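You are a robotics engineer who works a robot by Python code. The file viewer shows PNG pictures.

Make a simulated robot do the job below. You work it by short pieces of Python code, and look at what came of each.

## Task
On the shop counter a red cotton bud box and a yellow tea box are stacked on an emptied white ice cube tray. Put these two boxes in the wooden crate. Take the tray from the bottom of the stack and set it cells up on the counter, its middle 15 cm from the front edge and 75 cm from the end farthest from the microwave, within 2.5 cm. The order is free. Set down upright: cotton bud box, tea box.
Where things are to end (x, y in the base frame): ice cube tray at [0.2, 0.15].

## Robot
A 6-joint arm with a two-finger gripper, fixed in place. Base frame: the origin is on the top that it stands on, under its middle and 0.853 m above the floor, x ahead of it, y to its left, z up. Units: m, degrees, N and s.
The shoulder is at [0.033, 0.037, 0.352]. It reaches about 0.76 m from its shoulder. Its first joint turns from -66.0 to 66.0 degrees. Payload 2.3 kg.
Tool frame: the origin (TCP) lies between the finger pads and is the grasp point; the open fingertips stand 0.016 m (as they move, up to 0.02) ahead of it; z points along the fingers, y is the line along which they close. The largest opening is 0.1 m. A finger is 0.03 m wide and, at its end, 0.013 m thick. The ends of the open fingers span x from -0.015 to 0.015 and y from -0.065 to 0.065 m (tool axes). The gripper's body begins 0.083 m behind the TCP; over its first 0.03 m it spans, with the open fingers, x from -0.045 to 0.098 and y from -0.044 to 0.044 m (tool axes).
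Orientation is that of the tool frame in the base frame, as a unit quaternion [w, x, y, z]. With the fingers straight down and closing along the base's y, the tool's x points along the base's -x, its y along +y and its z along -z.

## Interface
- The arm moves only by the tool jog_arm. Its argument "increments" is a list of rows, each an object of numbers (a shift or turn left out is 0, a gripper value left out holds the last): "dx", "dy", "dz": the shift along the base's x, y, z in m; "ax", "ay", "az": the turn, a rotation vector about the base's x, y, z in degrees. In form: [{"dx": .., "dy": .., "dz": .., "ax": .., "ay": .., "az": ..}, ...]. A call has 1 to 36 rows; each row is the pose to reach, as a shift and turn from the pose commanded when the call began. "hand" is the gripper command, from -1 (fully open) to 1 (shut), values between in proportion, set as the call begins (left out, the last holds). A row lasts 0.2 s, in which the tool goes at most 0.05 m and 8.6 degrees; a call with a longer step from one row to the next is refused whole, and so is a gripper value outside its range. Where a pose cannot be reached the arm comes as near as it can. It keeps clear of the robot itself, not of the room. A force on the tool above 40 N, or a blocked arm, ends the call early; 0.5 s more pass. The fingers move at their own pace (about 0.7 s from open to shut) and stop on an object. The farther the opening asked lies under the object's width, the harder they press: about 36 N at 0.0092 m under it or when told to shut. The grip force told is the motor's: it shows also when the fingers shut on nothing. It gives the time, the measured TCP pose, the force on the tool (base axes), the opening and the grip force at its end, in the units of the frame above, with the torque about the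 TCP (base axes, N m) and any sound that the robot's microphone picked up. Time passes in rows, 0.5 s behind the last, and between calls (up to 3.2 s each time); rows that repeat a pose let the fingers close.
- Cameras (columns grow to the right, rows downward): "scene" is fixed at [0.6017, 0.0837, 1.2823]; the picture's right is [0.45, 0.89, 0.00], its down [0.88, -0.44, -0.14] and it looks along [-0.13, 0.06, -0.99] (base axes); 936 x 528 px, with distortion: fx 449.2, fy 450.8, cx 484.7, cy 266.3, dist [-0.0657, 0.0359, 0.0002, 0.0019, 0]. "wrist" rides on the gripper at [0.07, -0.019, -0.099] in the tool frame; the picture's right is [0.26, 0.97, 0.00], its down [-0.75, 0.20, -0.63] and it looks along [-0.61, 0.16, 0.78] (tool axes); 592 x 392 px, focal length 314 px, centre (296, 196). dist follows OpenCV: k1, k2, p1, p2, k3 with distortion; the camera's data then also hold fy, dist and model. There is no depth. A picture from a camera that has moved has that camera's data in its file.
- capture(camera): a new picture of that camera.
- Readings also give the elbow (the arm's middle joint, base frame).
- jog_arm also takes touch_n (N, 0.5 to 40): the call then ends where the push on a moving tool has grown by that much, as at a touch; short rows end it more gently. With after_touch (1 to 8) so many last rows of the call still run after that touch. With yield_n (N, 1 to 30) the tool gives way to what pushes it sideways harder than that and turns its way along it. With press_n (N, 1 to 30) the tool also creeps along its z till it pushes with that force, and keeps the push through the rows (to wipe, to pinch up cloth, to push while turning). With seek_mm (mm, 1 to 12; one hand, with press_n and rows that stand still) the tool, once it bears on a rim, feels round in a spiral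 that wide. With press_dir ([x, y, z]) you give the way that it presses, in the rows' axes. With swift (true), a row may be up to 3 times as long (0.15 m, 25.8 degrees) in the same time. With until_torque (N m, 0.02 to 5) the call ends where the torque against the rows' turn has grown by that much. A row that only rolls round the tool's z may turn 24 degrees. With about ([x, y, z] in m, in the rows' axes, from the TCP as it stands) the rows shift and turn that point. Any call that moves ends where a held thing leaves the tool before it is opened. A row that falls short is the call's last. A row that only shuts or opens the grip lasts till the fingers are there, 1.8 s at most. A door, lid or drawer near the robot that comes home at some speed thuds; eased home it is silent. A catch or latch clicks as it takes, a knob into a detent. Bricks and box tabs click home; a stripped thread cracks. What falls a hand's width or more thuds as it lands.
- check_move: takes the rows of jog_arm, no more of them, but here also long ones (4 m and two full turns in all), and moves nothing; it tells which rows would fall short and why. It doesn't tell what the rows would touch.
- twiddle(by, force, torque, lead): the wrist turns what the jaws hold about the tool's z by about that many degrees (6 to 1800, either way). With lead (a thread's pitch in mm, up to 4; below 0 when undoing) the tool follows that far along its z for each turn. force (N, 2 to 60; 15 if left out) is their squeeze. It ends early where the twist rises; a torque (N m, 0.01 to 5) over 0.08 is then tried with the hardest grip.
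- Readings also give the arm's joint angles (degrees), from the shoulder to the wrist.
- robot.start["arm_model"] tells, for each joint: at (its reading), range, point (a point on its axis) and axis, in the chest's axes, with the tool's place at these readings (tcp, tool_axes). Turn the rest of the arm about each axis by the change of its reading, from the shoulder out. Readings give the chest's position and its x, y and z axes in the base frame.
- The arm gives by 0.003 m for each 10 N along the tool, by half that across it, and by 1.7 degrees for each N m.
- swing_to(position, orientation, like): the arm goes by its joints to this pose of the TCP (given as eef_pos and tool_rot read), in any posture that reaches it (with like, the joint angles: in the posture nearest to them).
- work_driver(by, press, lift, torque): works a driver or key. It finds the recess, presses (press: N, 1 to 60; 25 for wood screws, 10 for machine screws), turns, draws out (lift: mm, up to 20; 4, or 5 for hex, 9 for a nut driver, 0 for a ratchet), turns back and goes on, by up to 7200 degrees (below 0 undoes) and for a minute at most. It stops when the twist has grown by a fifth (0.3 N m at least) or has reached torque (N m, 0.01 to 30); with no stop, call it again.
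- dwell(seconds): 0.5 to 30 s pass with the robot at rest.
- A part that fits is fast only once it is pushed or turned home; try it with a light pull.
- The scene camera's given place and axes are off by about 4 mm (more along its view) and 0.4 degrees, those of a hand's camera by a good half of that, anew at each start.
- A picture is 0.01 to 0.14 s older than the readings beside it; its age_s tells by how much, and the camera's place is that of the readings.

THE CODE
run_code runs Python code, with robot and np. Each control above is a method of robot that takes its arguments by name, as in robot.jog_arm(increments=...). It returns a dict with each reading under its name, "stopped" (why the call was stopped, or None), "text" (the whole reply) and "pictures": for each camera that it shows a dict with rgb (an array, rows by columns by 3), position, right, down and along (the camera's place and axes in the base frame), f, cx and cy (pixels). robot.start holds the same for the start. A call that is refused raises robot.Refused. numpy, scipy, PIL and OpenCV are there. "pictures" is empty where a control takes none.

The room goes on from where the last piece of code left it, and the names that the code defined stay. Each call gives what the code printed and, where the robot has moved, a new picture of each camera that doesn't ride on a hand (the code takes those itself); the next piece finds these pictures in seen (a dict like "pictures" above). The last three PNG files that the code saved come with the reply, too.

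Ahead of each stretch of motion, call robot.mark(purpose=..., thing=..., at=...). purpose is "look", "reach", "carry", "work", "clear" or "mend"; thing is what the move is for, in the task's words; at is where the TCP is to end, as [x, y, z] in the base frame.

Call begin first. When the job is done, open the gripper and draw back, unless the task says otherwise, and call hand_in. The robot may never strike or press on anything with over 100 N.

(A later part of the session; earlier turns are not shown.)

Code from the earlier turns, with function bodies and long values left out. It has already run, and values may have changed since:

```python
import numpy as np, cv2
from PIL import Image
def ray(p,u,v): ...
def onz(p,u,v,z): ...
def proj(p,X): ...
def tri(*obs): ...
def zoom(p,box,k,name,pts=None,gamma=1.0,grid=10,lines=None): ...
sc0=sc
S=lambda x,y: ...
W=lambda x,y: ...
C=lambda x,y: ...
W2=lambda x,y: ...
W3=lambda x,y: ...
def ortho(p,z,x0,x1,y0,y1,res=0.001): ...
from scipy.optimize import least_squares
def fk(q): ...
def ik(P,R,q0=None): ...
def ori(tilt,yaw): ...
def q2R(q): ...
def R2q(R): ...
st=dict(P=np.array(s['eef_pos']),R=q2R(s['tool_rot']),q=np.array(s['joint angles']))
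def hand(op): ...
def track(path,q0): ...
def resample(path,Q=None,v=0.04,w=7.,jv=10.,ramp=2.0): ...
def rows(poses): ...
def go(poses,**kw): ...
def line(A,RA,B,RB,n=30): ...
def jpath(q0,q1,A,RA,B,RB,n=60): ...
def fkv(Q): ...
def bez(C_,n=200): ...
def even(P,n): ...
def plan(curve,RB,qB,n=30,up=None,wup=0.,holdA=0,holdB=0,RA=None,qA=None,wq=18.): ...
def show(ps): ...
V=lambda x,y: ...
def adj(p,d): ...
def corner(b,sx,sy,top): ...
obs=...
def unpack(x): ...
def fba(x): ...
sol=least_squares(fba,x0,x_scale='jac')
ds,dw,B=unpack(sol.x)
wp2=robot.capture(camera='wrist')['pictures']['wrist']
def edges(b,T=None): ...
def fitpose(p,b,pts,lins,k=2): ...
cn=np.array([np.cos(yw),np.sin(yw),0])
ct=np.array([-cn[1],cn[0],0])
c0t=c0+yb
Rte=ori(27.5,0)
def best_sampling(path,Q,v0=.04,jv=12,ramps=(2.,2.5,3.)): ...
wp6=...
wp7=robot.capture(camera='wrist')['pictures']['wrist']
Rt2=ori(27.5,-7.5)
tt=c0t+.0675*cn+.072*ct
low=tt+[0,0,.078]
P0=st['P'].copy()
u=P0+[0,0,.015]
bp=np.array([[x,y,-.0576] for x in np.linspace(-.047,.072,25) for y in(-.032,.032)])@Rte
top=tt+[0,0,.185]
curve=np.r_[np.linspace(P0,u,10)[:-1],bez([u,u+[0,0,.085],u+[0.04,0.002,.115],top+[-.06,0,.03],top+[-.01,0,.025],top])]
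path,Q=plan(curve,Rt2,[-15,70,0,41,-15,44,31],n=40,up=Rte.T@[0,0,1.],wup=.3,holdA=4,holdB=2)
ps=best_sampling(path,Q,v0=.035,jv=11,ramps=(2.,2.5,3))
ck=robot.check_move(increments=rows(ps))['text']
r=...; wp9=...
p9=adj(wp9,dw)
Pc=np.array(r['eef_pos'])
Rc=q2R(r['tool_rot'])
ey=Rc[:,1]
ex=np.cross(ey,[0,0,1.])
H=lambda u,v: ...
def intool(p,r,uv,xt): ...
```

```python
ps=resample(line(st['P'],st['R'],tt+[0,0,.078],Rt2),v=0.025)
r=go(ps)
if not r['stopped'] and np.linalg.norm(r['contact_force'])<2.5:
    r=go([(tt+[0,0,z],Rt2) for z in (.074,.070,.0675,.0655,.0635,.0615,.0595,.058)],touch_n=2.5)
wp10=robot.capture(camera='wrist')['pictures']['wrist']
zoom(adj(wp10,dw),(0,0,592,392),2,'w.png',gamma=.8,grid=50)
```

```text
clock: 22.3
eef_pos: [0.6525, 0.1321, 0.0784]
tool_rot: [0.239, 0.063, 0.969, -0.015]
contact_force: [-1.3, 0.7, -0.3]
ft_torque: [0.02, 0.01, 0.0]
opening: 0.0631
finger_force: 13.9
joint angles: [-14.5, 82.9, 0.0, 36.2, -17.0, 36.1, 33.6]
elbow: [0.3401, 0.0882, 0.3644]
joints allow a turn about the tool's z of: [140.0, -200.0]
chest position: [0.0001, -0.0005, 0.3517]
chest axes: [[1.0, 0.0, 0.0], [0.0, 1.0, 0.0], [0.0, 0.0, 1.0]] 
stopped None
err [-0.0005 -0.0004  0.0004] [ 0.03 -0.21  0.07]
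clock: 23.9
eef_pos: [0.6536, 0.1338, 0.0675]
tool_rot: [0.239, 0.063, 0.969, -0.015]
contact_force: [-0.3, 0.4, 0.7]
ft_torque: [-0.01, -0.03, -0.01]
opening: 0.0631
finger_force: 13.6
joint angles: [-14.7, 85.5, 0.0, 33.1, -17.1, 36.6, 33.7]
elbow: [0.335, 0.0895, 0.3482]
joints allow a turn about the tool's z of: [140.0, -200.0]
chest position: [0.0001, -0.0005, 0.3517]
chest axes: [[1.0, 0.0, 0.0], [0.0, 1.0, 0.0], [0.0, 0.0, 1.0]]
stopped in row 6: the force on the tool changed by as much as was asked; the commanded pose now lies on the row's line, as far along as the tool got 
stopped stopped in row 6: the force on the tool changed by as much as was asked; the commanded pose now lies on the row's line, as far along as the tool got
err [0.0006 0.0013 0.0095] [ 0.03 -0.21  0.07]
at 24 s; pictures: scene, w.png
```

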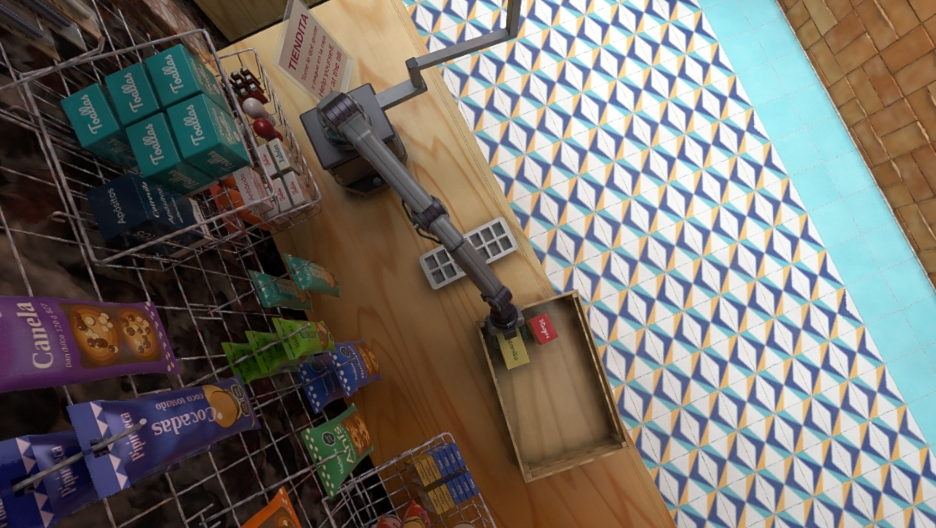

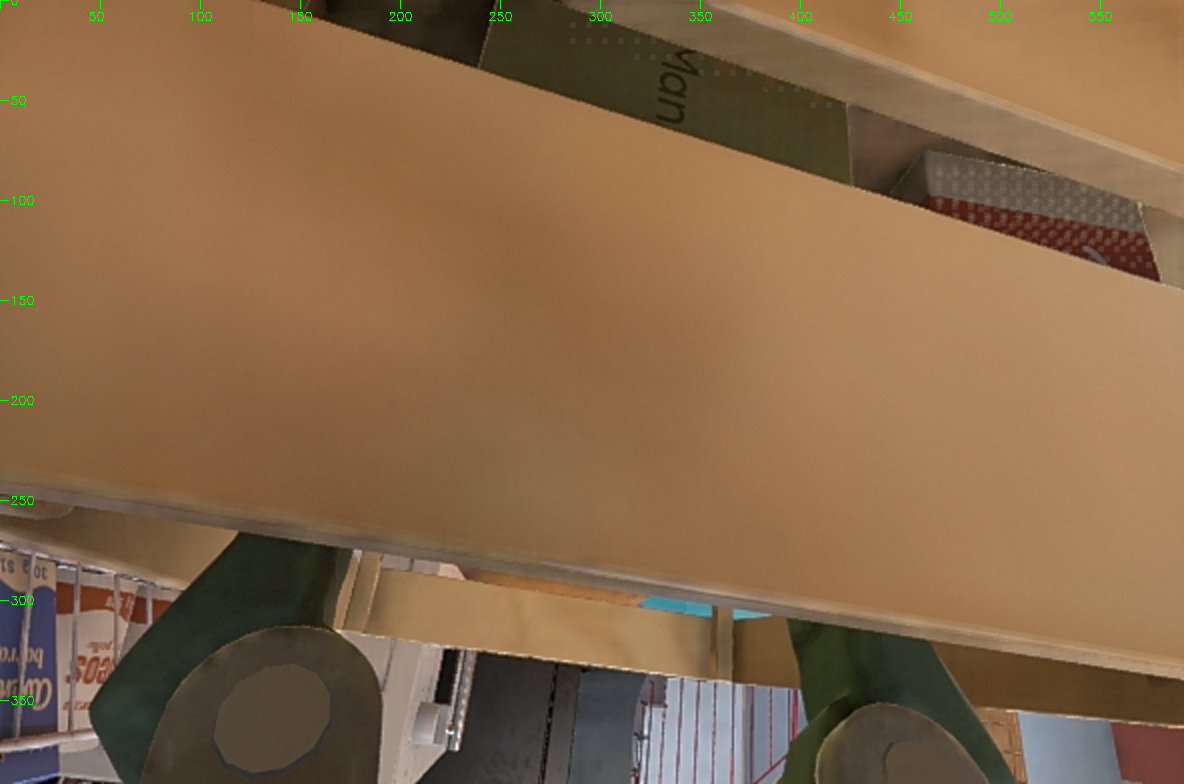

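```python
st['P']=tt+[0,0,.0675];st['R']=Rt2.copy()
zoom(wp6,(370,0,592,150),6,'a.png',grid=20)
zoom(wp7,(410,0,592,200),6,'b.png',grid=20)
zoom(wp7,(30,0,250,135),6,'w.png',grid=20)
```

```text
at 24 s; pictures: a.png, b.png, w.png
```

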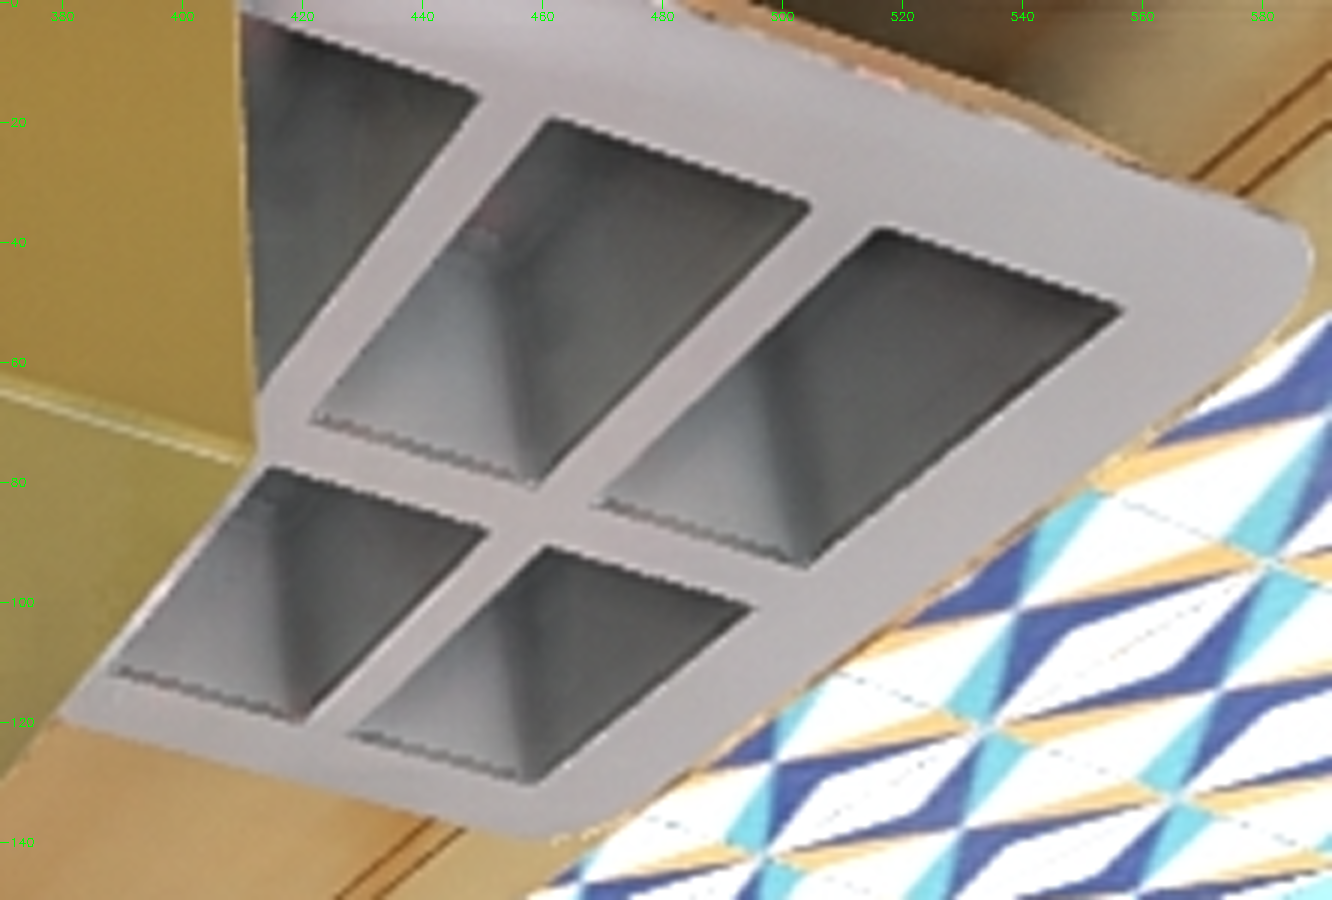

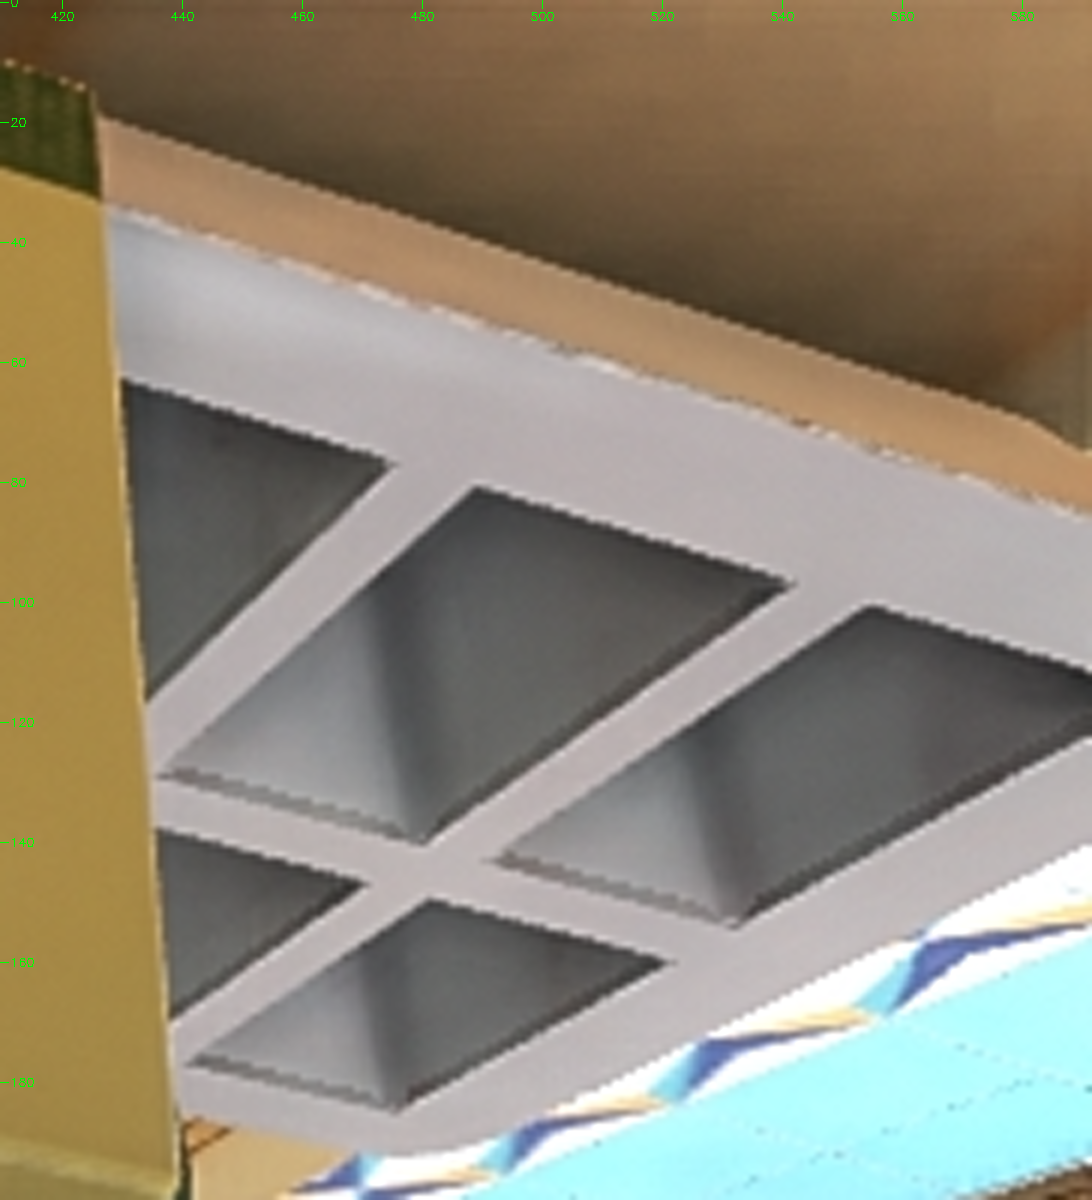

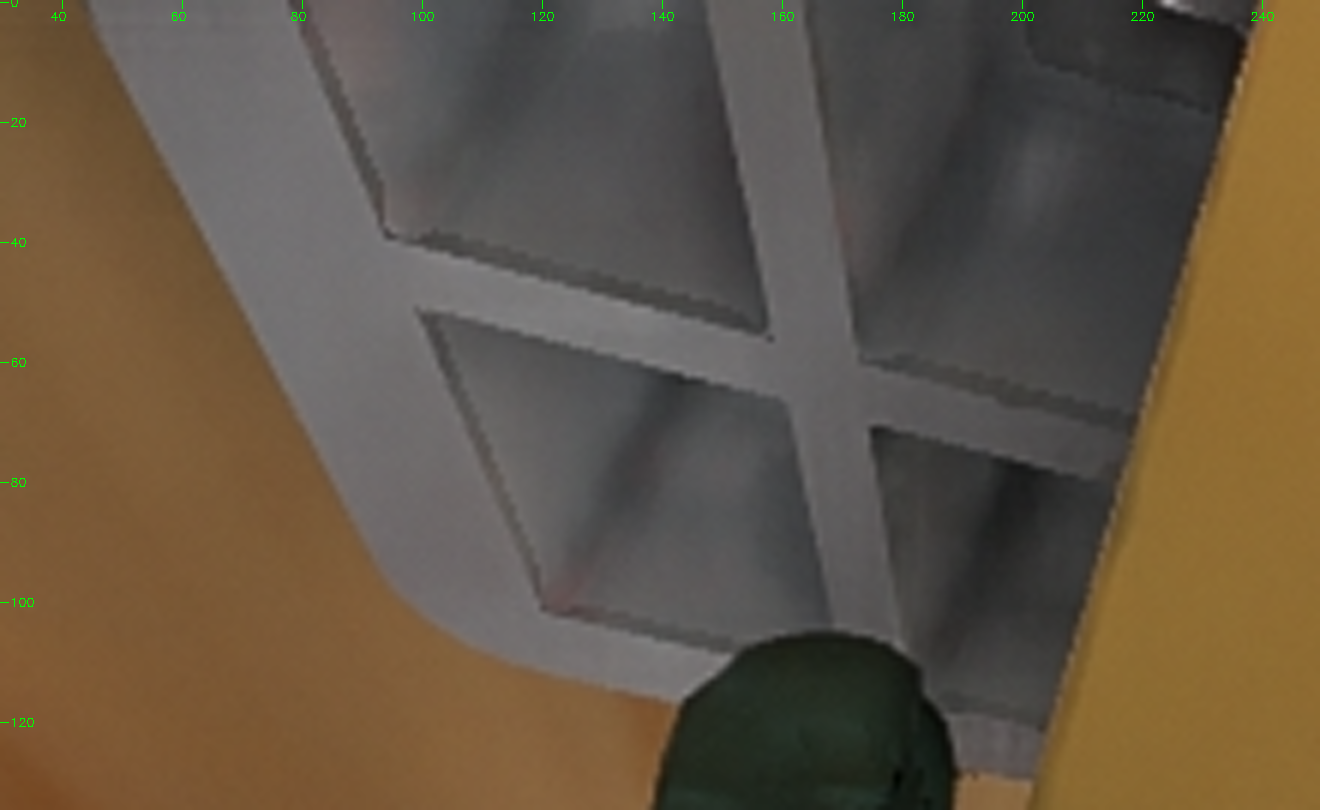

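```python
Z=lambda p,x0,y0,k:(lambda x,y:(p,x0+(x+.5)/k-.5,y0+(y+.5)/k-.5))
A6=Z(wp6,370,0,6);A7=Z(wp7,410,0,6);L7=Z(wp7,30,0,6);F6=Z(wp6,0,0,2);F7=Z(wp7,0,0,2);F2=Z(wp2,0,0,2)
# cell corner: row(-1 near,+1 far), col(-3..3), sx, sy
cobs=[(-1,1,-1,1,A6(484,95)),(-1,2,-1,-1,A6(548,116)),(-1,2,-1,1,A6(814,204)),(-1,2,1,-1,A6(308,421)),(-1,2,1,1,A6(535,488)),
(-1,3,-1,-1,A6(878,225)),(-1,3,-1,1,A6(1128,308)),(-1,3,1,-1,A6(588,505)),(-1,3,1,1,A6(805,570)),
(1,2,-1,-1,A6(268,464)),(1,2,-1,1,A6(491,529)),(1,2,1,-1,A6(103,674)),(1,2,1,1,A6(298,724)),(1,3,-1,-1,A6(544,545)),(1,3,-1,1,A6(757,607)),(1,3,1,-1,A6(343,736)),(1,3,1,1,A6(530,785)),
(-1,1,-1,1,A7(396,463)),(-1,2,-1,-1,A7(474,485)),(-1,2,-1,1,A7(797,582)),(-1,2,1,-1,A7(158,778)),(-1,2,1,1,A7(424,845)),(-1,3,-1,-1,A7(868,603)),(-1,3,1,-1,A7(485,862)),(-1,3,1,1,A7(734,928)),(1,2,-1,1,A7(370,883)),(1,3,-1,-1,A7(428,898)),(1,3,-1,1,A7(673,962)),(1,3,1,-1,A7(183,1065)),(1,3,1,1,A7(396,1112)),
(-1,-3,1,-1,L7(385,238)),(-1,-3,1,1,L7(772,341)),(1,-3,-1,-1,L7(415,307)),(1,-3,-1,1,L7(787,404)),(1,-3,1,-1,L7(541,611)),(-1,-2,1,-1,L7(858,364)),(1,-2,-1,-1,L7(869,424)),
(-1,3,-1,1,S(897,160)),(1,3,1,1,S(1027,412)),(-1,-3,-1,-1,S(143,540)),(1,-3,1,-1,S(272,797)),(-1,3,-1,1,W(1133,266)),(1,3,1,1,W(1098,560)),(1,1,1,-1,W(745,482)),(-1,1,-1,-1,W(730,156))]
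def cellpt(T,row,col,sx,sy):
    cx,cy,yaw,z,px,py,wx,wy=T;c,s_=np.cos(np.radians(yaw)),np.sin(np.radians(yaw))
    a=row*px/2+sx*wx/2;b=col*py+sy*wy/2
    return np.array([cx+c*a-s_*b,cy+s_*a+c*b,z])
obs2=[o for o in obs if o[0]!='tray']+[('tea',-1,-1,1,F7(398,290)),('tea',-1,1,1,F7(880,398)),('tea',1,-1,1,F7(416,505)),('tea',1,1,1,F7(629,541)),('tea',-1,1,0,F7(852,31)),('red',-1,-1,1,F2(440,414)),('red',-1,1,1,F2(752,472))]
def unpack2(x):
    T=x[30:38]
    return x[:6],x[6:12],dict(red=np.r_[x[12:17],x[23],x[17]],tea=np.r_[x[18:23],T[3],x[23]],crate=np.r_[x[24:29],0,x[29]]),T
def fba2(x):
    ds,dw,B,T=unpack2(x);res=[ds[:3]/np.array([.004,.004,.008]),ds[3:]/.4,dw[:3]/.003,dw[3:]/.25,[(B['tea'][1]-.1204)/.001]]
    cache={}
    def cam(p):
        if id(p) not in cache: cache[id(p)]=adj(p,ds if 'dist' in p else dw)
        return cache[id(p)]
    for n,sx,sy,t,(p,u,v) in obs2: res.append((proj(cam(p),corner(B[n],sx,sy,t))[0]-[u,v])/.7)
    for ro,co,sx,sy,(p,u,v) in cobs: res.append((proj(cam(p),cellpt(T,ro,co,sx,sy))[0]-[u,v])/.5)
    return np.concatenate(res)
x0=np.r_[sol.x[:24],sol.x[30:36],.3903,.1424,.6,.0326,.044,.035,.037,.029]
sol2=least_squares(fba2,x0,x_scale='jac');ds2,dw2,B2,T=unpack2(sol2.x)
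print(ds2.round(4),dw2.round(4));[print(k,v.round(4)) for k,v in B2.items()];print('tray',T.round(4),'rms',np.sqrt((sol2.fun**2).mean()))
for a in (A7(110,205),A7(1080,512),A7(200,1118),A7(900,958),A6(100,727),A6(450,825),A6(1000,530),L7(200,215),L7(1000,776)): print(onz(adj(a[0],dw2),a[1],a[2],T[3]).round(4))
print('edge',[onz(adj(a[0],dw2 if 'dist' not in a[0] else ds2),a[1],a[2],0).round(4) for a in (S(985,0),S(1195,395),W(1345,235),W(1215,945),A6(1332,312))])
print('end',onz(adj(sc0,ds2),220,51,0),onz(adj(sc0,ds2),283,23,0))
print('cell bottom far edge',onz(adj(wp7,dw2),*L7(1040,62)[1:],0.002),onz(adj(wp7,dw2),*L7(1025,30)[1:],0.002),cellpt(T,-1,-2,1,-1))
```

```text
[-0.002   0.     -0.0031 -0.2746  0.1951 -0.221 ] [-0.0002 -0.0022 -0.0054  0.1725  0.3382  0.1854]
red [ 0.3905  0.1298 -0.1543  0.0694  0.0491  0.1068  0.2008]
tea [ 0.3904  0.1207 -0.0275  0.1185  0.0641  0.0328  0.1068]
crate [ 0.8039  0.1777 -9.105   0.4189  0.2788  0.      0.1122]
tray [0.3902 0.1405 0.2295 0.0328 0.0444 0.0349 0.0376 0.0283] rms 0.8411869403611398
[0.3376 0.1582 0.0328]
[0.3373 0.2356 0.0328]
[0.4417 0.2418 0.0328]
[0.3849 0.2772 0.0328]
[0.4408 0.2008 0.0328]
[0.442  0.255  0.0328]
[0.3745 0.2729 0.0328]
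[0.39   0.0078 0.0328]
[0.4416 0.0649 0.0328]
edge [array([0.3096, 0.3097, 0.    ]), array([0.4422, 0.3109, 0.    ]), array([0.3355, 0.3102, 0.    ]), array([0.5856, 0.3145, 0.    ]), array([0.3608, 0.3105, 0.    ])]
end [-0.55207449 -0.28212073  0.        ] [-0.54976652 -0.06370832  0.        ]
cell bottom far edge [0.38114723 0.06377729 0.002     ] [0.37861913 0.06264053 0.002     ] [0.38717595 0.05658985 0.0327563 ]
at 24 s; pictures: none, as the robot has not moved
```

```python
Rg=ori(0,0.2); gc=cellpt(T,1,0,0,0); print(gc)
pre=np.array([gc[0],gc[1],0.08]); qg,e=ik(pre,Rg,[-19,50,0,90,0,40,19]);print(qg,e)
print('dest',ik(np.array([.222,.154,.036]),Rg,[-35,40,0,135,0,5,35]),ik(np.array([.222,.154,.07]),Rg,[-35,40,0,135,0,5,35]))
P0=st['P'].copy();u=P0+[0,0,.055]-.006*cn
curve=np.r_[np.linspace(P0,u,30)[:-1],bez([u,u+[-.005,0,.055],u+[-.05,0,.07],pre+[0.05,0,.10],pre+[0,0,.06],pre])]
path,Q=plan(curve,Rg,qg,n=40,holdA=8,holdB=3)
ps=resample(path,Q,jv=12,v=.038,ramp=2.5); show(ps)
print(robot.check_move(increments=rows(ps+[(np.array(p),Rg) for p in ([gc[0],gc[1],.035],[.35,.145,.07],[.28,.15,.07],[.222,.154,.07],[.222,.154,.05],[.222,.154,.032])]))['text'])
```

```text
[0.41241274 0.14059404 0.0327563 ]
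[-18.9  54.9   0.   99.7  -0.   25.4  18.7] 0.0
dest (array([-34.8,  57.5,   0. , 139. ,  -0. , -16.5,  34.6]), 0.0) (array([-34.8,  49.1,   0. , 142. ,  -0. , -11.1,  34.6]), 0.0)
pos resid 0.0002
[0.652 0.133 0.074] [ 0.46 -0.06 -0.89] [ 0.13  0.99 -0.  ] [-14.7  83.9   0.   34.9 -17.   36.8  33.7] 0.0
[0.65  0.133 0.095] [ 0.46 -0.06 -0.89] [ 0.13  0.99 -0.  ] [-14.8  79.5   0.   39.7 -17.2  36.3  34.1] 0.0
[0.646 0.133 0.128] [ 0.46 -0.06 -0.89] [0.13 0.99 0.  ] [-15.   73.6   0.   45.  -17.1  36.9  34. ] 0.0
[0.631 0.134 0.157] [ 0.43 -0.05 -0.9 ] [ 0.12  0.99 -0.  ] [-15.1  66.9   0.   52.  -15.4  38.3  32.2] 0.0
[0.599 0.135 0.172] [ 0.36 -0.05 -0.93] [ 0.1   0.99 -0.01] [-15.5  60.4   0.   61.3 -13.1  39.   30.2] 0.0
[0.565 0.136 0.175] [ 0.3  -0.04 -0.95] [ 0.09  1.   -0.01] [-16.   55.4   0.   70.3 -10.9  38.7  28.4] 0.0
[0.531 0.137 0.173] [ 0.23 -0.03 -0.97] [ 0.07  1.   -0.01] [-16.6  51.6   0.   78.5  -8.7  37.8  26.7] 0.0
[0.497 0.138 0.165] [ 0.17 -0.02 -0.99] [ 0.05  1.   -0.01] [-17.2  48.9   0.   85.8  -6.6  36.4  24.9] 0.0
[0.465 0.139 0.153] [ 0.11 -0.01 -0.99] [ 0.03  1.   -0.01] [-17.8  47.5   0.   92.2  -4.4  34.6  23. ] 0.0
[0.436 0.14  0.134] [ 0.05 -0.   -1.  ] [ 0.01  1.   -0.  ] [-18.4  48.    0.   97.2  -2.1  32.1  20.9] 0.0
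[0.417 0.141 0.107] [ 0.01 -0.   -1.  ] [-0.  1. -0.] [-18.8  50.9   0.   99.6  -0.3  29.1  19. ] 0.0
[0.413 0.141 0.087] [-0. -0. -1.] [-0.  1. -0.] [-18.9  53.8   0.   99.9   0.   26.4  18.7] 0.0
[0.412 0.141 0.08 ] [ 0.  0. -1.] [-0.  1. -0.] [-18.9  54.9   0.   99.7  -0.   25.4  18.7] 0.0
every row is in reach
every row is in reach
at 24 s; pictures: scene
```

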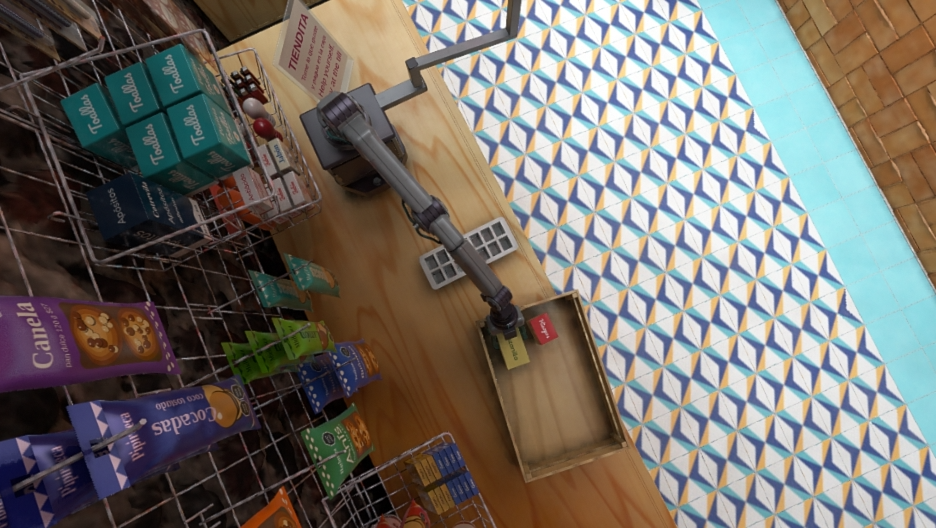

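```python
robot.mark(purpose='clear',thing='yellow tea box',at=[float(x) for x in st['P']])
r=go([(st['P'],st['R'])],hand=hand(0.078))
if not r['stopped'] and r['opening']>0.076:
    robot.mark(purpose='reach',thing='white ice cube tray',at=[float(gc[0]),float(gc[1]),0.036])
    r=go(ps)
r11=r
wp11=robot.capture(camera='wrist')['pictures']['wrist']
def celledges(T,rowsel=(-1,1),cols=range(-3,4)):
    E=[]
    for ro in rowsel:
        for co in cols:
            c=[cellpt(T,ro,co,*k) for k in((-1,-1),(-1,1),(1,1),(1,-1))]
            E+=[(c[i],c[(i+1)%4]) for i in range(4)]
    return E
zoom(adj(wp11,dw2),(0,0,592,392),2,'w.png',gamma=.8,grid=50,lines=celledges(T))
zoom(wp11,(130,0,460,260),4,'a.png',gamma=.7,grid=20)
sc3=robot.capture(camera='scene')['pictures']['scene']
zoom(sc3,(410,205,600,400),6,'b.png',gamma=.7,grid=20)
```

```text
clock: 24.5
eef_pos: [0.6541, 0.1324, 0.068]
tool_rot: [0.239, 0.063, 0.969, -0.015]
contact_force: [0.1, 0.3, -0.5]
mean force: [0.13, -0.02, 0.04]
ft_torque: [-0.02, -0.01, 0.01]
opening: 0.0775
finger_force: 0.1
joint angles: [-14.7, 85.3, 0.0, 33.6, -17.1, 36.3, 33.8]
elbow: [0.3385, 0.0881, 0.3484]
joints allow a turn about the tool's z of: [140.0, -200.0]
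chest position: [0.0001, -0.0005, 0.3517]
chest axes: [[1.0, 0.0, 0.0], [0.0, 1.0, 0.0], [0.0, 0.0, 1.0]] 
stopped None
err [ 0.0011 -0.0001  0.0005] [ 0.03 -0.21  0.07]
clock: 27.6
eef_pos: [0.4119, 0.1401, 0.0791]
tool_rot: [-0.001, -0.002, 1.0, 0.0]
contact_force: [-0.3, -0.2, -0.1]
ft_torque: [0.0, 0.0, -0.02]
opening: 0.0775
finger_force: 0.0
joint angles: [-18.8, 55.1, 0.0, 99.6, 0.0, 25.3, 18.6]
elbow: [0.2937, 0.101, 0.5013]
joints allow a turn about the tool's z of: [150.0, -190.0]
chest position: [0.0001, -0.0005, 0.3517]
chest axes: [[1.0, 0.0, 0.0], [0.0, 1.0, 0.0], [0.0, 0.0, 1.0]] 
stopped None
err [-0.0005 -0.0005 -0.0009] [-0.    0.11  0.03]
at 28 s; pictures: scene, w.png, a.png, b.png
```

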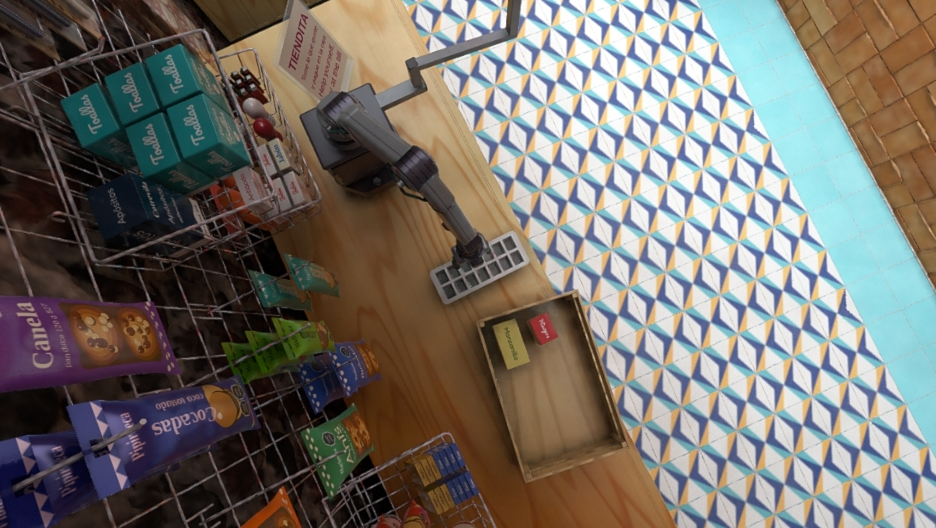

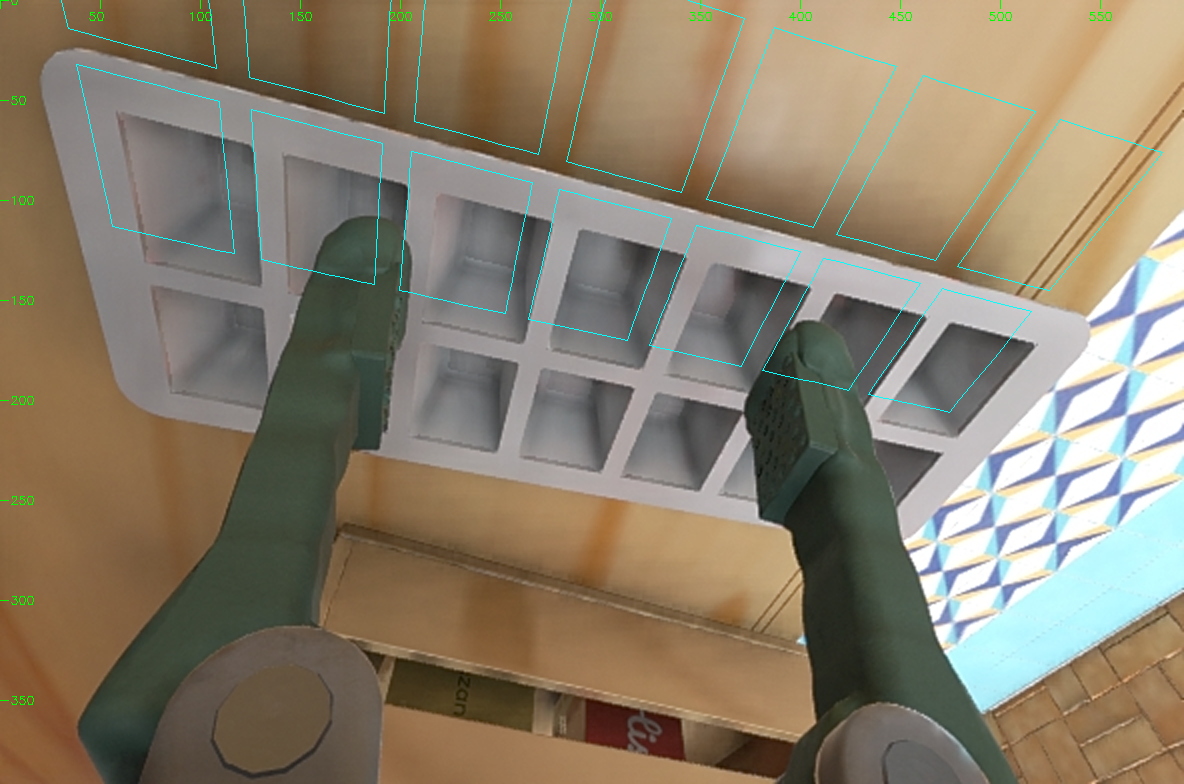

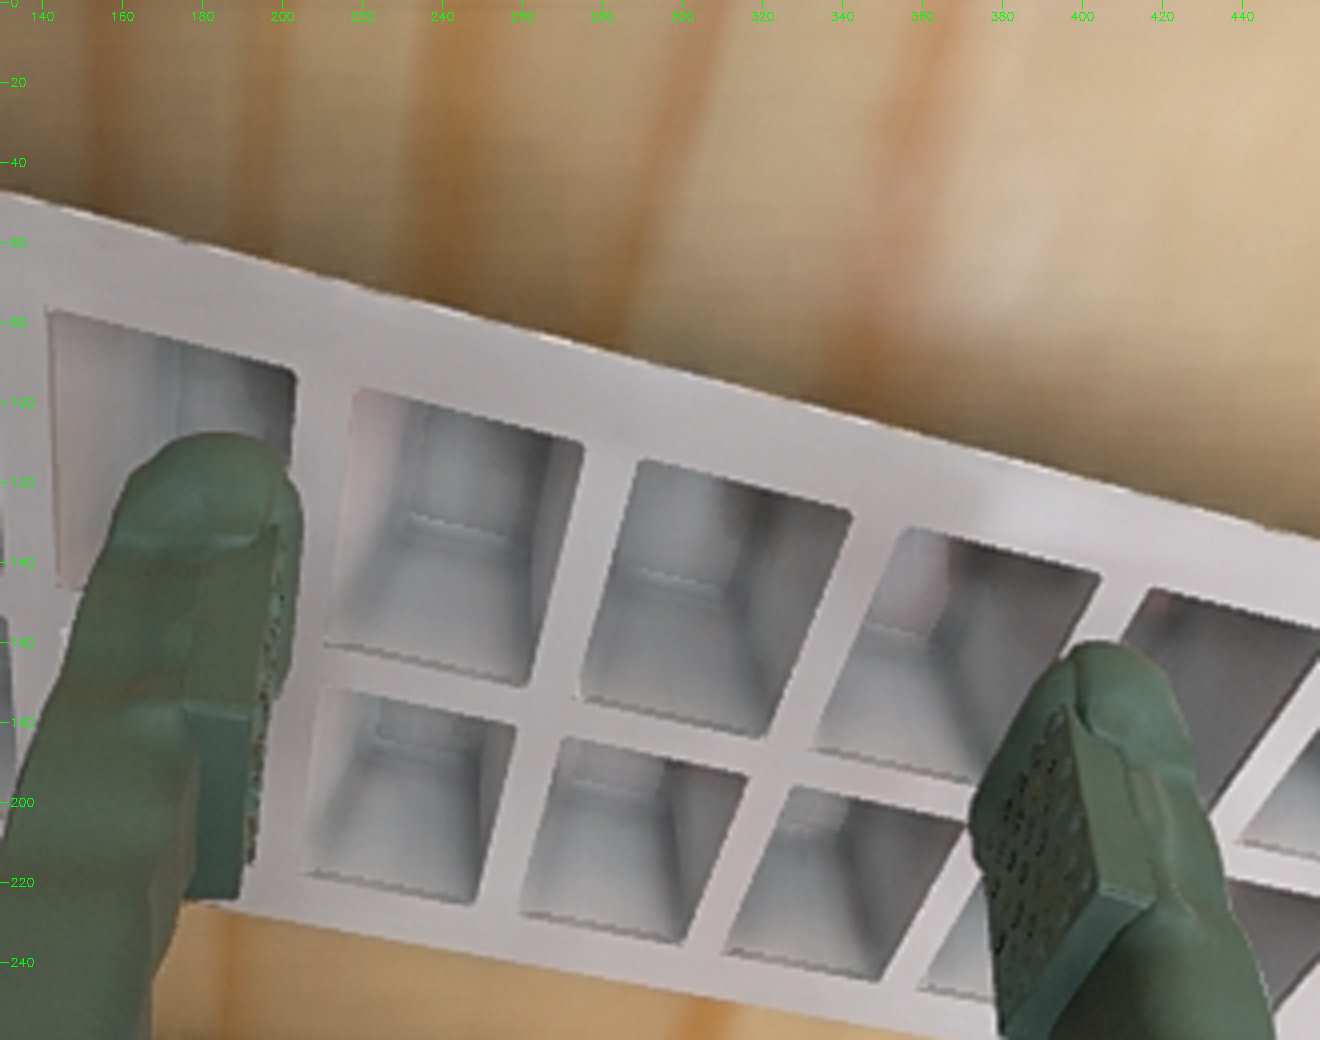

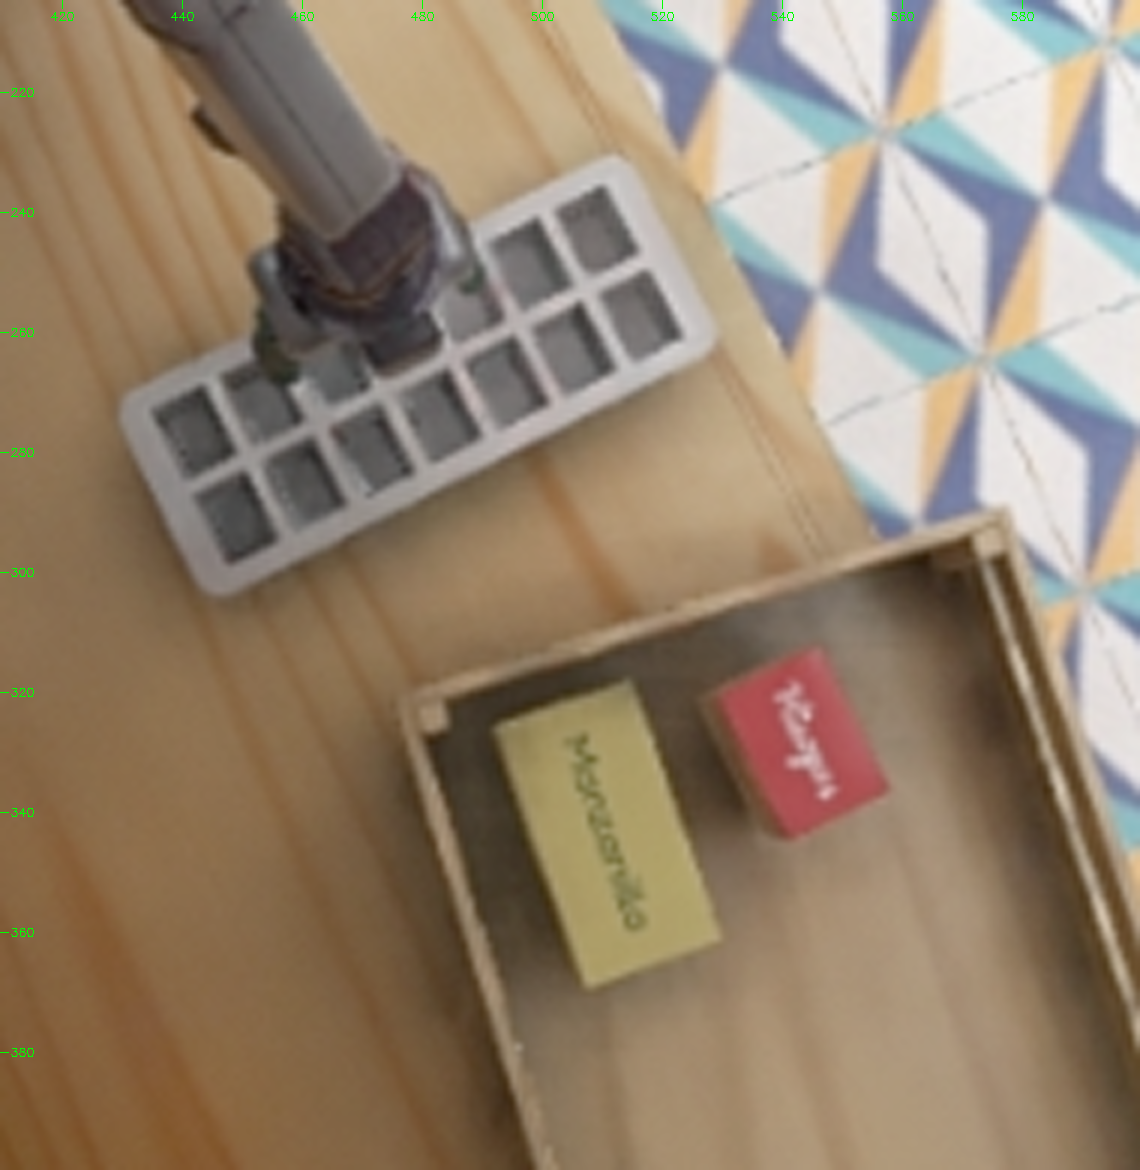

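```python
N=Z(wp11,130,0,4);NF=Z(wp11,0,0,2);S3=Z(sc3,410,205,6)
nobs=[(-1,-2,-1,-1,N(45,306)),(-1,-2,-1,1,N(298,370)),(-1,-1,-1,-1,N(353,385)),(-1,-1,-1,1,N(587,442)),(-1,-1,1,-1,N(323,646)),(-1,-1,1,1,N(528,689)),
(-1,0,-1,-1,N(640,456)),(-1,0,-1,1,N(855,512)),(-1,0,1,-1,N(574,700)),(-1,0,1,1,N(765,741)),(-1,1,-1,-1,N(904,524)),(-1,1,-1,1,N(1104,574)),(-1,1,1,-1,N(809,750)),(-1,2,-1,-1,N(1150,586)),
(1,-1,-1,1,N(519,725)),(1,-1,1,1,N(475,906)),(1,0,-1,-1,N(563,735)),(1,0,-1,1,N(751,774)),(1,0,1,-1,N(517,914)),(1,0,1,1,N(683,946)),(1,1,-1,-1,N(793,784)),(1,1,-1,1,N(969,821)),(1,1,1,-1,N(721,953)),(1,1,1,1,N(881,984)),
(-1,-3,-1,-1,NF(117,112)),(1,-3,1,-1,NF(169,392)),(-1,3,-1,1,NF(1036,344)),(-1,3,1,1,NF(956,437))]
sobs=[(-1,-3,-1,-1,S3(151,410)),(1,-3,1,-1,S3(228,567)),(-1,3,-1,1,S3(608,183)),(1,3,1,1,S3(686,337))]
def fittray(ob,d):
    cam=adj(ob[0][4][0],d)
    def f(x): return np.concatenate([proj(cam,cellpt(np.r_[x,T[4:]],ro,co,sx,sy))[0]-[u,v] for ro,co,sx,sy,(p,u,v) in ob])
    s_=least_squares(f,T[:4],x_scale='jac');print(s_.x.round(4),np.sqrt((s_.fun**2).mean()).round(2));return np.r_[s_.x,T[4:]]
T2=fittray(nobs,dw2);fittray(nobs,np.zeros(6));fittray(sobs,ds2)
print(np.mean([onz(adj(sc3,ds2),u,v,T[3]) for *_,(p,u,v) in sobs],0))
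w_=robot.capture(camera='wrist')['pictures']['wrist'];print('diff',np.abs(w_['rgb'].astype(int)-wp11['rgb']).mean())
d=np.abs(cv2.GaussianBlur(sc3['rgb'],(3,3),0).astype(int)-cv2.GaussianBlur(sc0['rgb'],(3,3),0)).max(2)
Image.fromarray(np.clip(d*4,0,255).astype(np.uint8)).save('a.png')
# finger pad corners: symmetric about the tool's axis
def toolcam(p,r):
    R=q2R(r['tool_rot']);q=dict(p);q['position']=R.T@(p['position']-np.array(r['eef_pos']))
    for k in('right','down','along'):q[k]=R.T@p[k]
    return q
tc=toolcam(adj(wp11,dw2),r11);print(tc['position'])
pc=[(1,-1,N(252,713)),(-1,-1,N(241,899)),(1,1,N(1098,893)),(-1,1,N(1000,1032))]
def f(x): return np.concatenate([proj(tc,[x[0]+sx*x[1],x[2]+sy*x[3],zz])[0]-[u,v] for sx,sy,(p,u,v) in pc])
for zz in(-.015,-.02,-.025,-.03):
    s_=least_squares(f,[0,.015,0,.035]);print(zz,s_.x.round(4),np.abs(s_.fun).max().round(2))
```

```text
[0.4422 0.1477 0.13   0.0342] 0.31
[0.4478 0.1481 0.1613 0.0317] 0.34
[0.4434 0.1496 0.1729 0.0455] 0.13
[0.44169101 0.15029791 0.0327563 ]
diff 9.39844037277073
[ 0.07466011 -0.02148586 -0.10074489]
-0.015 [-0.0048  0.0109  0.0007  0.0391] 1.15
-0.02 [-0.0002  0.0103 -0.0006  0.0368] 1.15
-0.025 [ 0.0044  0.0096 -0.0019  0.0345] 1.15
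-0.03 [ 0.0091  0.009  -0.0032  0.0322] 1.15
at 28 s; pictures: a.png
```

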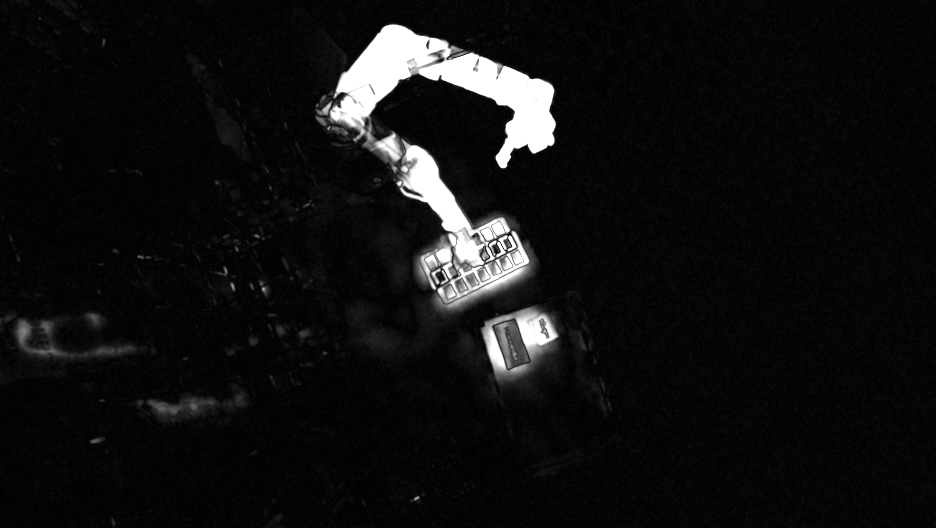

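```python
zoom(adj(w_,dw2),(0,0,592,392),2,'w.png',gamma=.8,grid=50,lines=celledges(T2))
```

```text
at 28 s; pictures: w.png
```

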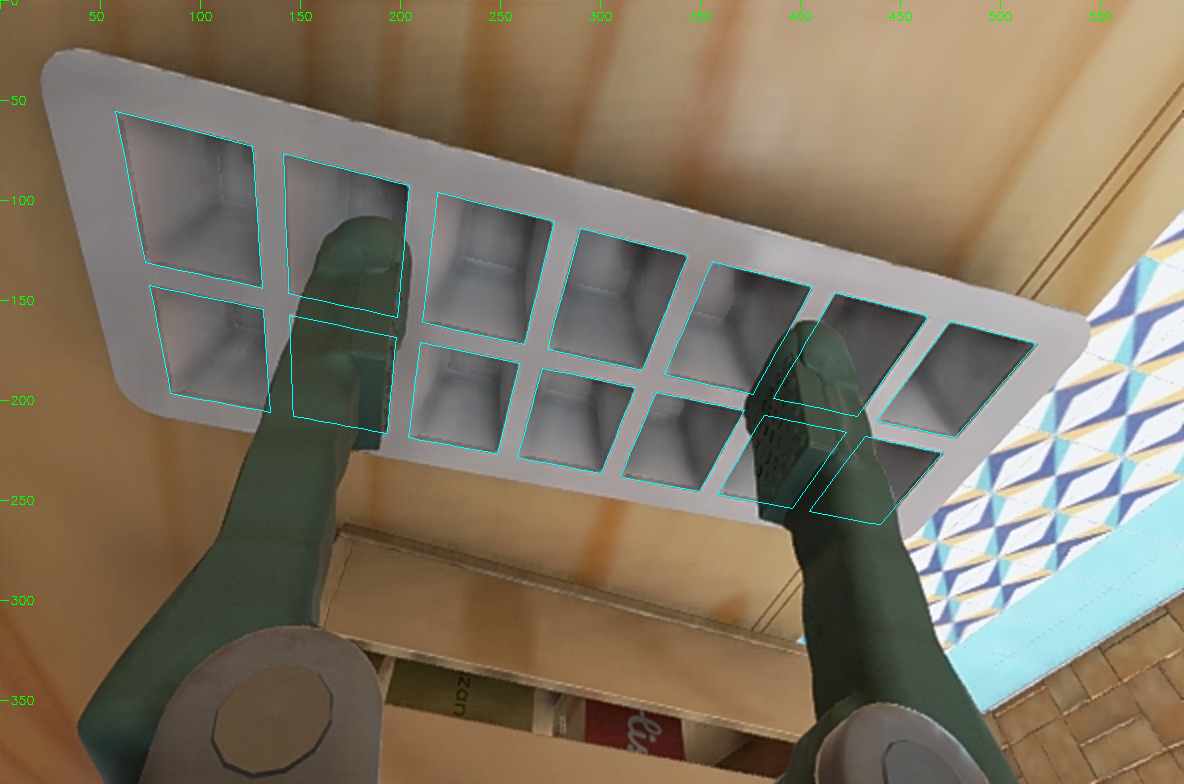

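```python
gc=cellpt(T2,1,0,0,0)+[0.0002,0.0003,0];print(gc)
pre=np.array([gc[0],gc[1],.062])
curve=even(bez([st['P'],[gc[0]-.01,gc[1]-.001,.078],pre]),30)
ps=resample([(p,Rg) for p in curve],v=.022)
robot.mark(purpose='reach',thing='white ice cube tray',at=[float(gc[0]),float(gc[1]),0.036])
r=go(ps,hand=hand(0.054))
wp12=robot.capture(camera='wrist')['pictures']['wrist']
zoom(adj(wp12,dw2),(130,0,460,260),4,'w.png',gamma=.8,grid=20,lines=celledges(T2,(1,),(-1,0,1)))
```

```text
[0.46461211 0.1480155  0.0342324 ]
clock: 29.0
eef_pos: [0.4637, 0.1478, 0.0631]
tool_rot: [-0.002, -0.002, 1.0, 0.0]
contact_force: [0.4, 0.3, -0.2]
ft_torque: [0.02, 0.0, -0.01]
opening: 0.0536
finger_force: 0.1
joint angles: [-17.7, 63.7, 0.0, 81.7, 0.0, 34.7, 17.5]
elbow: [0.3102, 0.1004, 0.4605]
joints allow a turn about the tool's z of: [150.0, -190.0]
chest position: [0.0001, -0.0005, 0.3517]
chest axes: [[1.0, 0.0, 0.0], [0.0, 1.0, 0.0], [0.0, 0.0, 1.0]] 
stopped None
err [-0.0009 -0.0002  0.0011] [-0.    0.23  0.03]
at 29 s; pictures: scene, w.png
```

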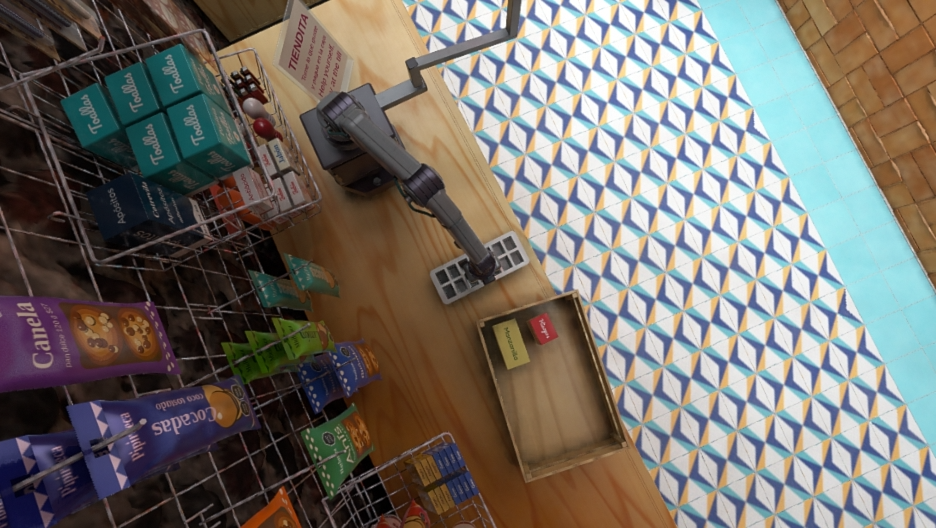

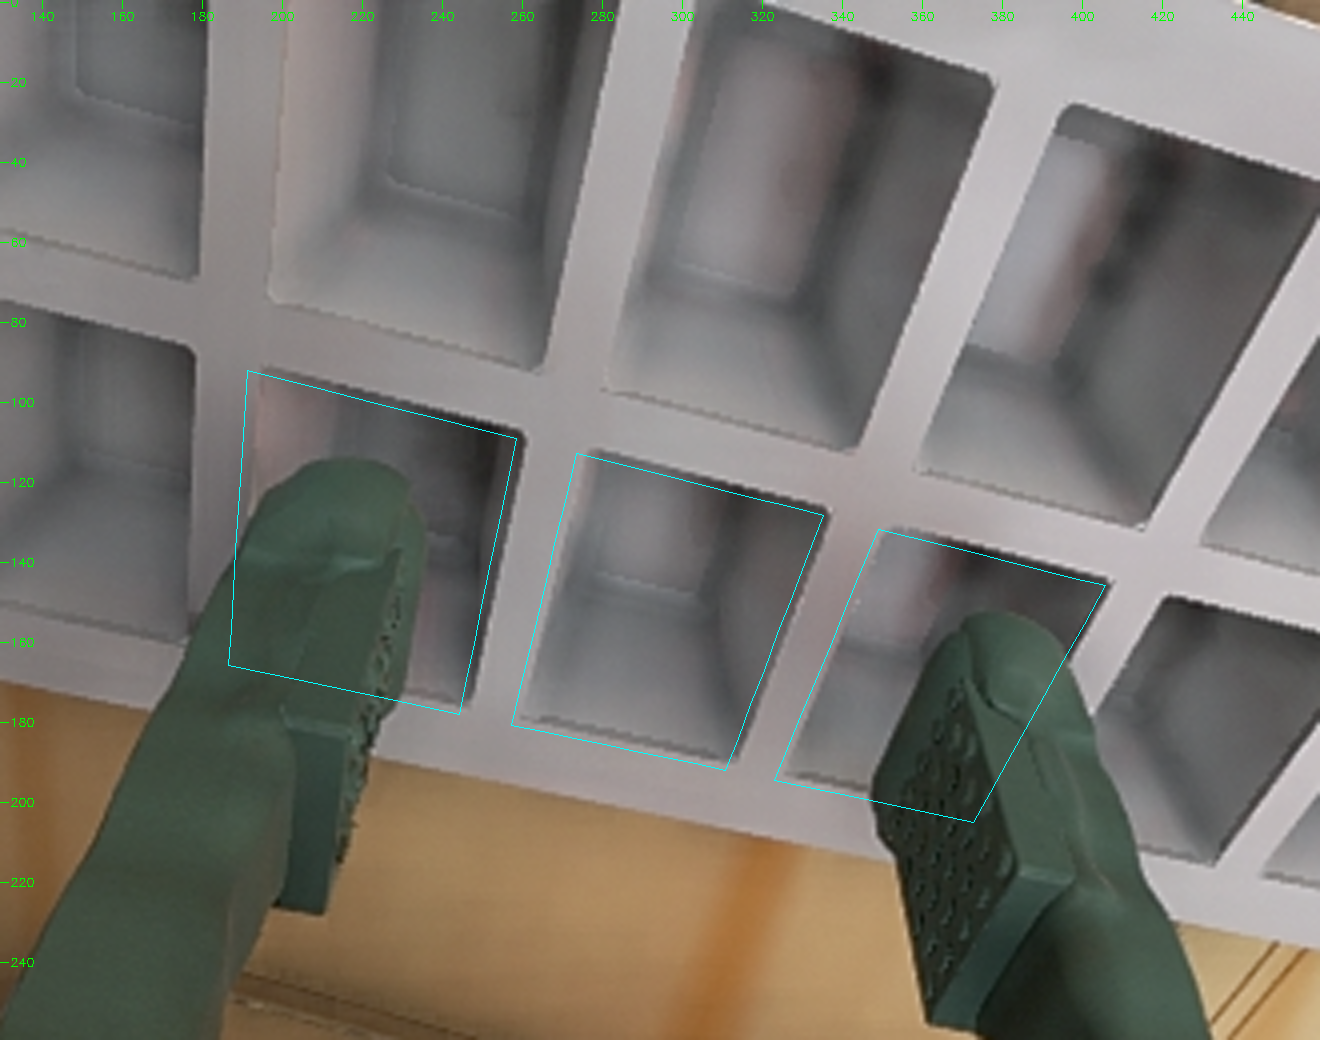

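```python
gx,gy=0.4644,0.1482
r=go([(np.array([gx,gy,z]),Rg) for z in (.057,.052,.047,.042,.038,.035)],touch_n=3)
wp13=robot.capture(camera='wrist')['pictures']['wrist']
zoom(adj(wp13,dw2),(130,0,460,260),4,'w.png',gamma=.8,grid=20,lines=celledges(T2,(1,),(-1,0,1)))
```

```text
clock: 30.6
eef_pos: [0.4661, 0.1485, 0.0346]
tool_rot: [-0.001, -0.002, 1.0, 0.0]
contact_force: [-0.9, -0.8, 0.0]
ft_torque: [0.0, -0.02, -0.02]
opening: 0.0536
finger_force: 0.0
joint angles: [-17.7, 68.2, 0.0, 79.0, 0.0, 32.8, 17.4]
elbow: [0.3206, 0.1026, 0.4395]
joints allow a turn about the tool's z of: [150.0, -190.0]
chest position: [0.0001, -0.0005, 0.3517]
chest axes: [[1.0, 0.0, 0.0], [0.0, 1.0, 0.0], [0.0, 0.0, 1.0]] 
stopped None
err [ 0.0017  0.0003 -0.0004] [-0.    0.11  0.03]
at 31 s; pictures: scene, w.png
```

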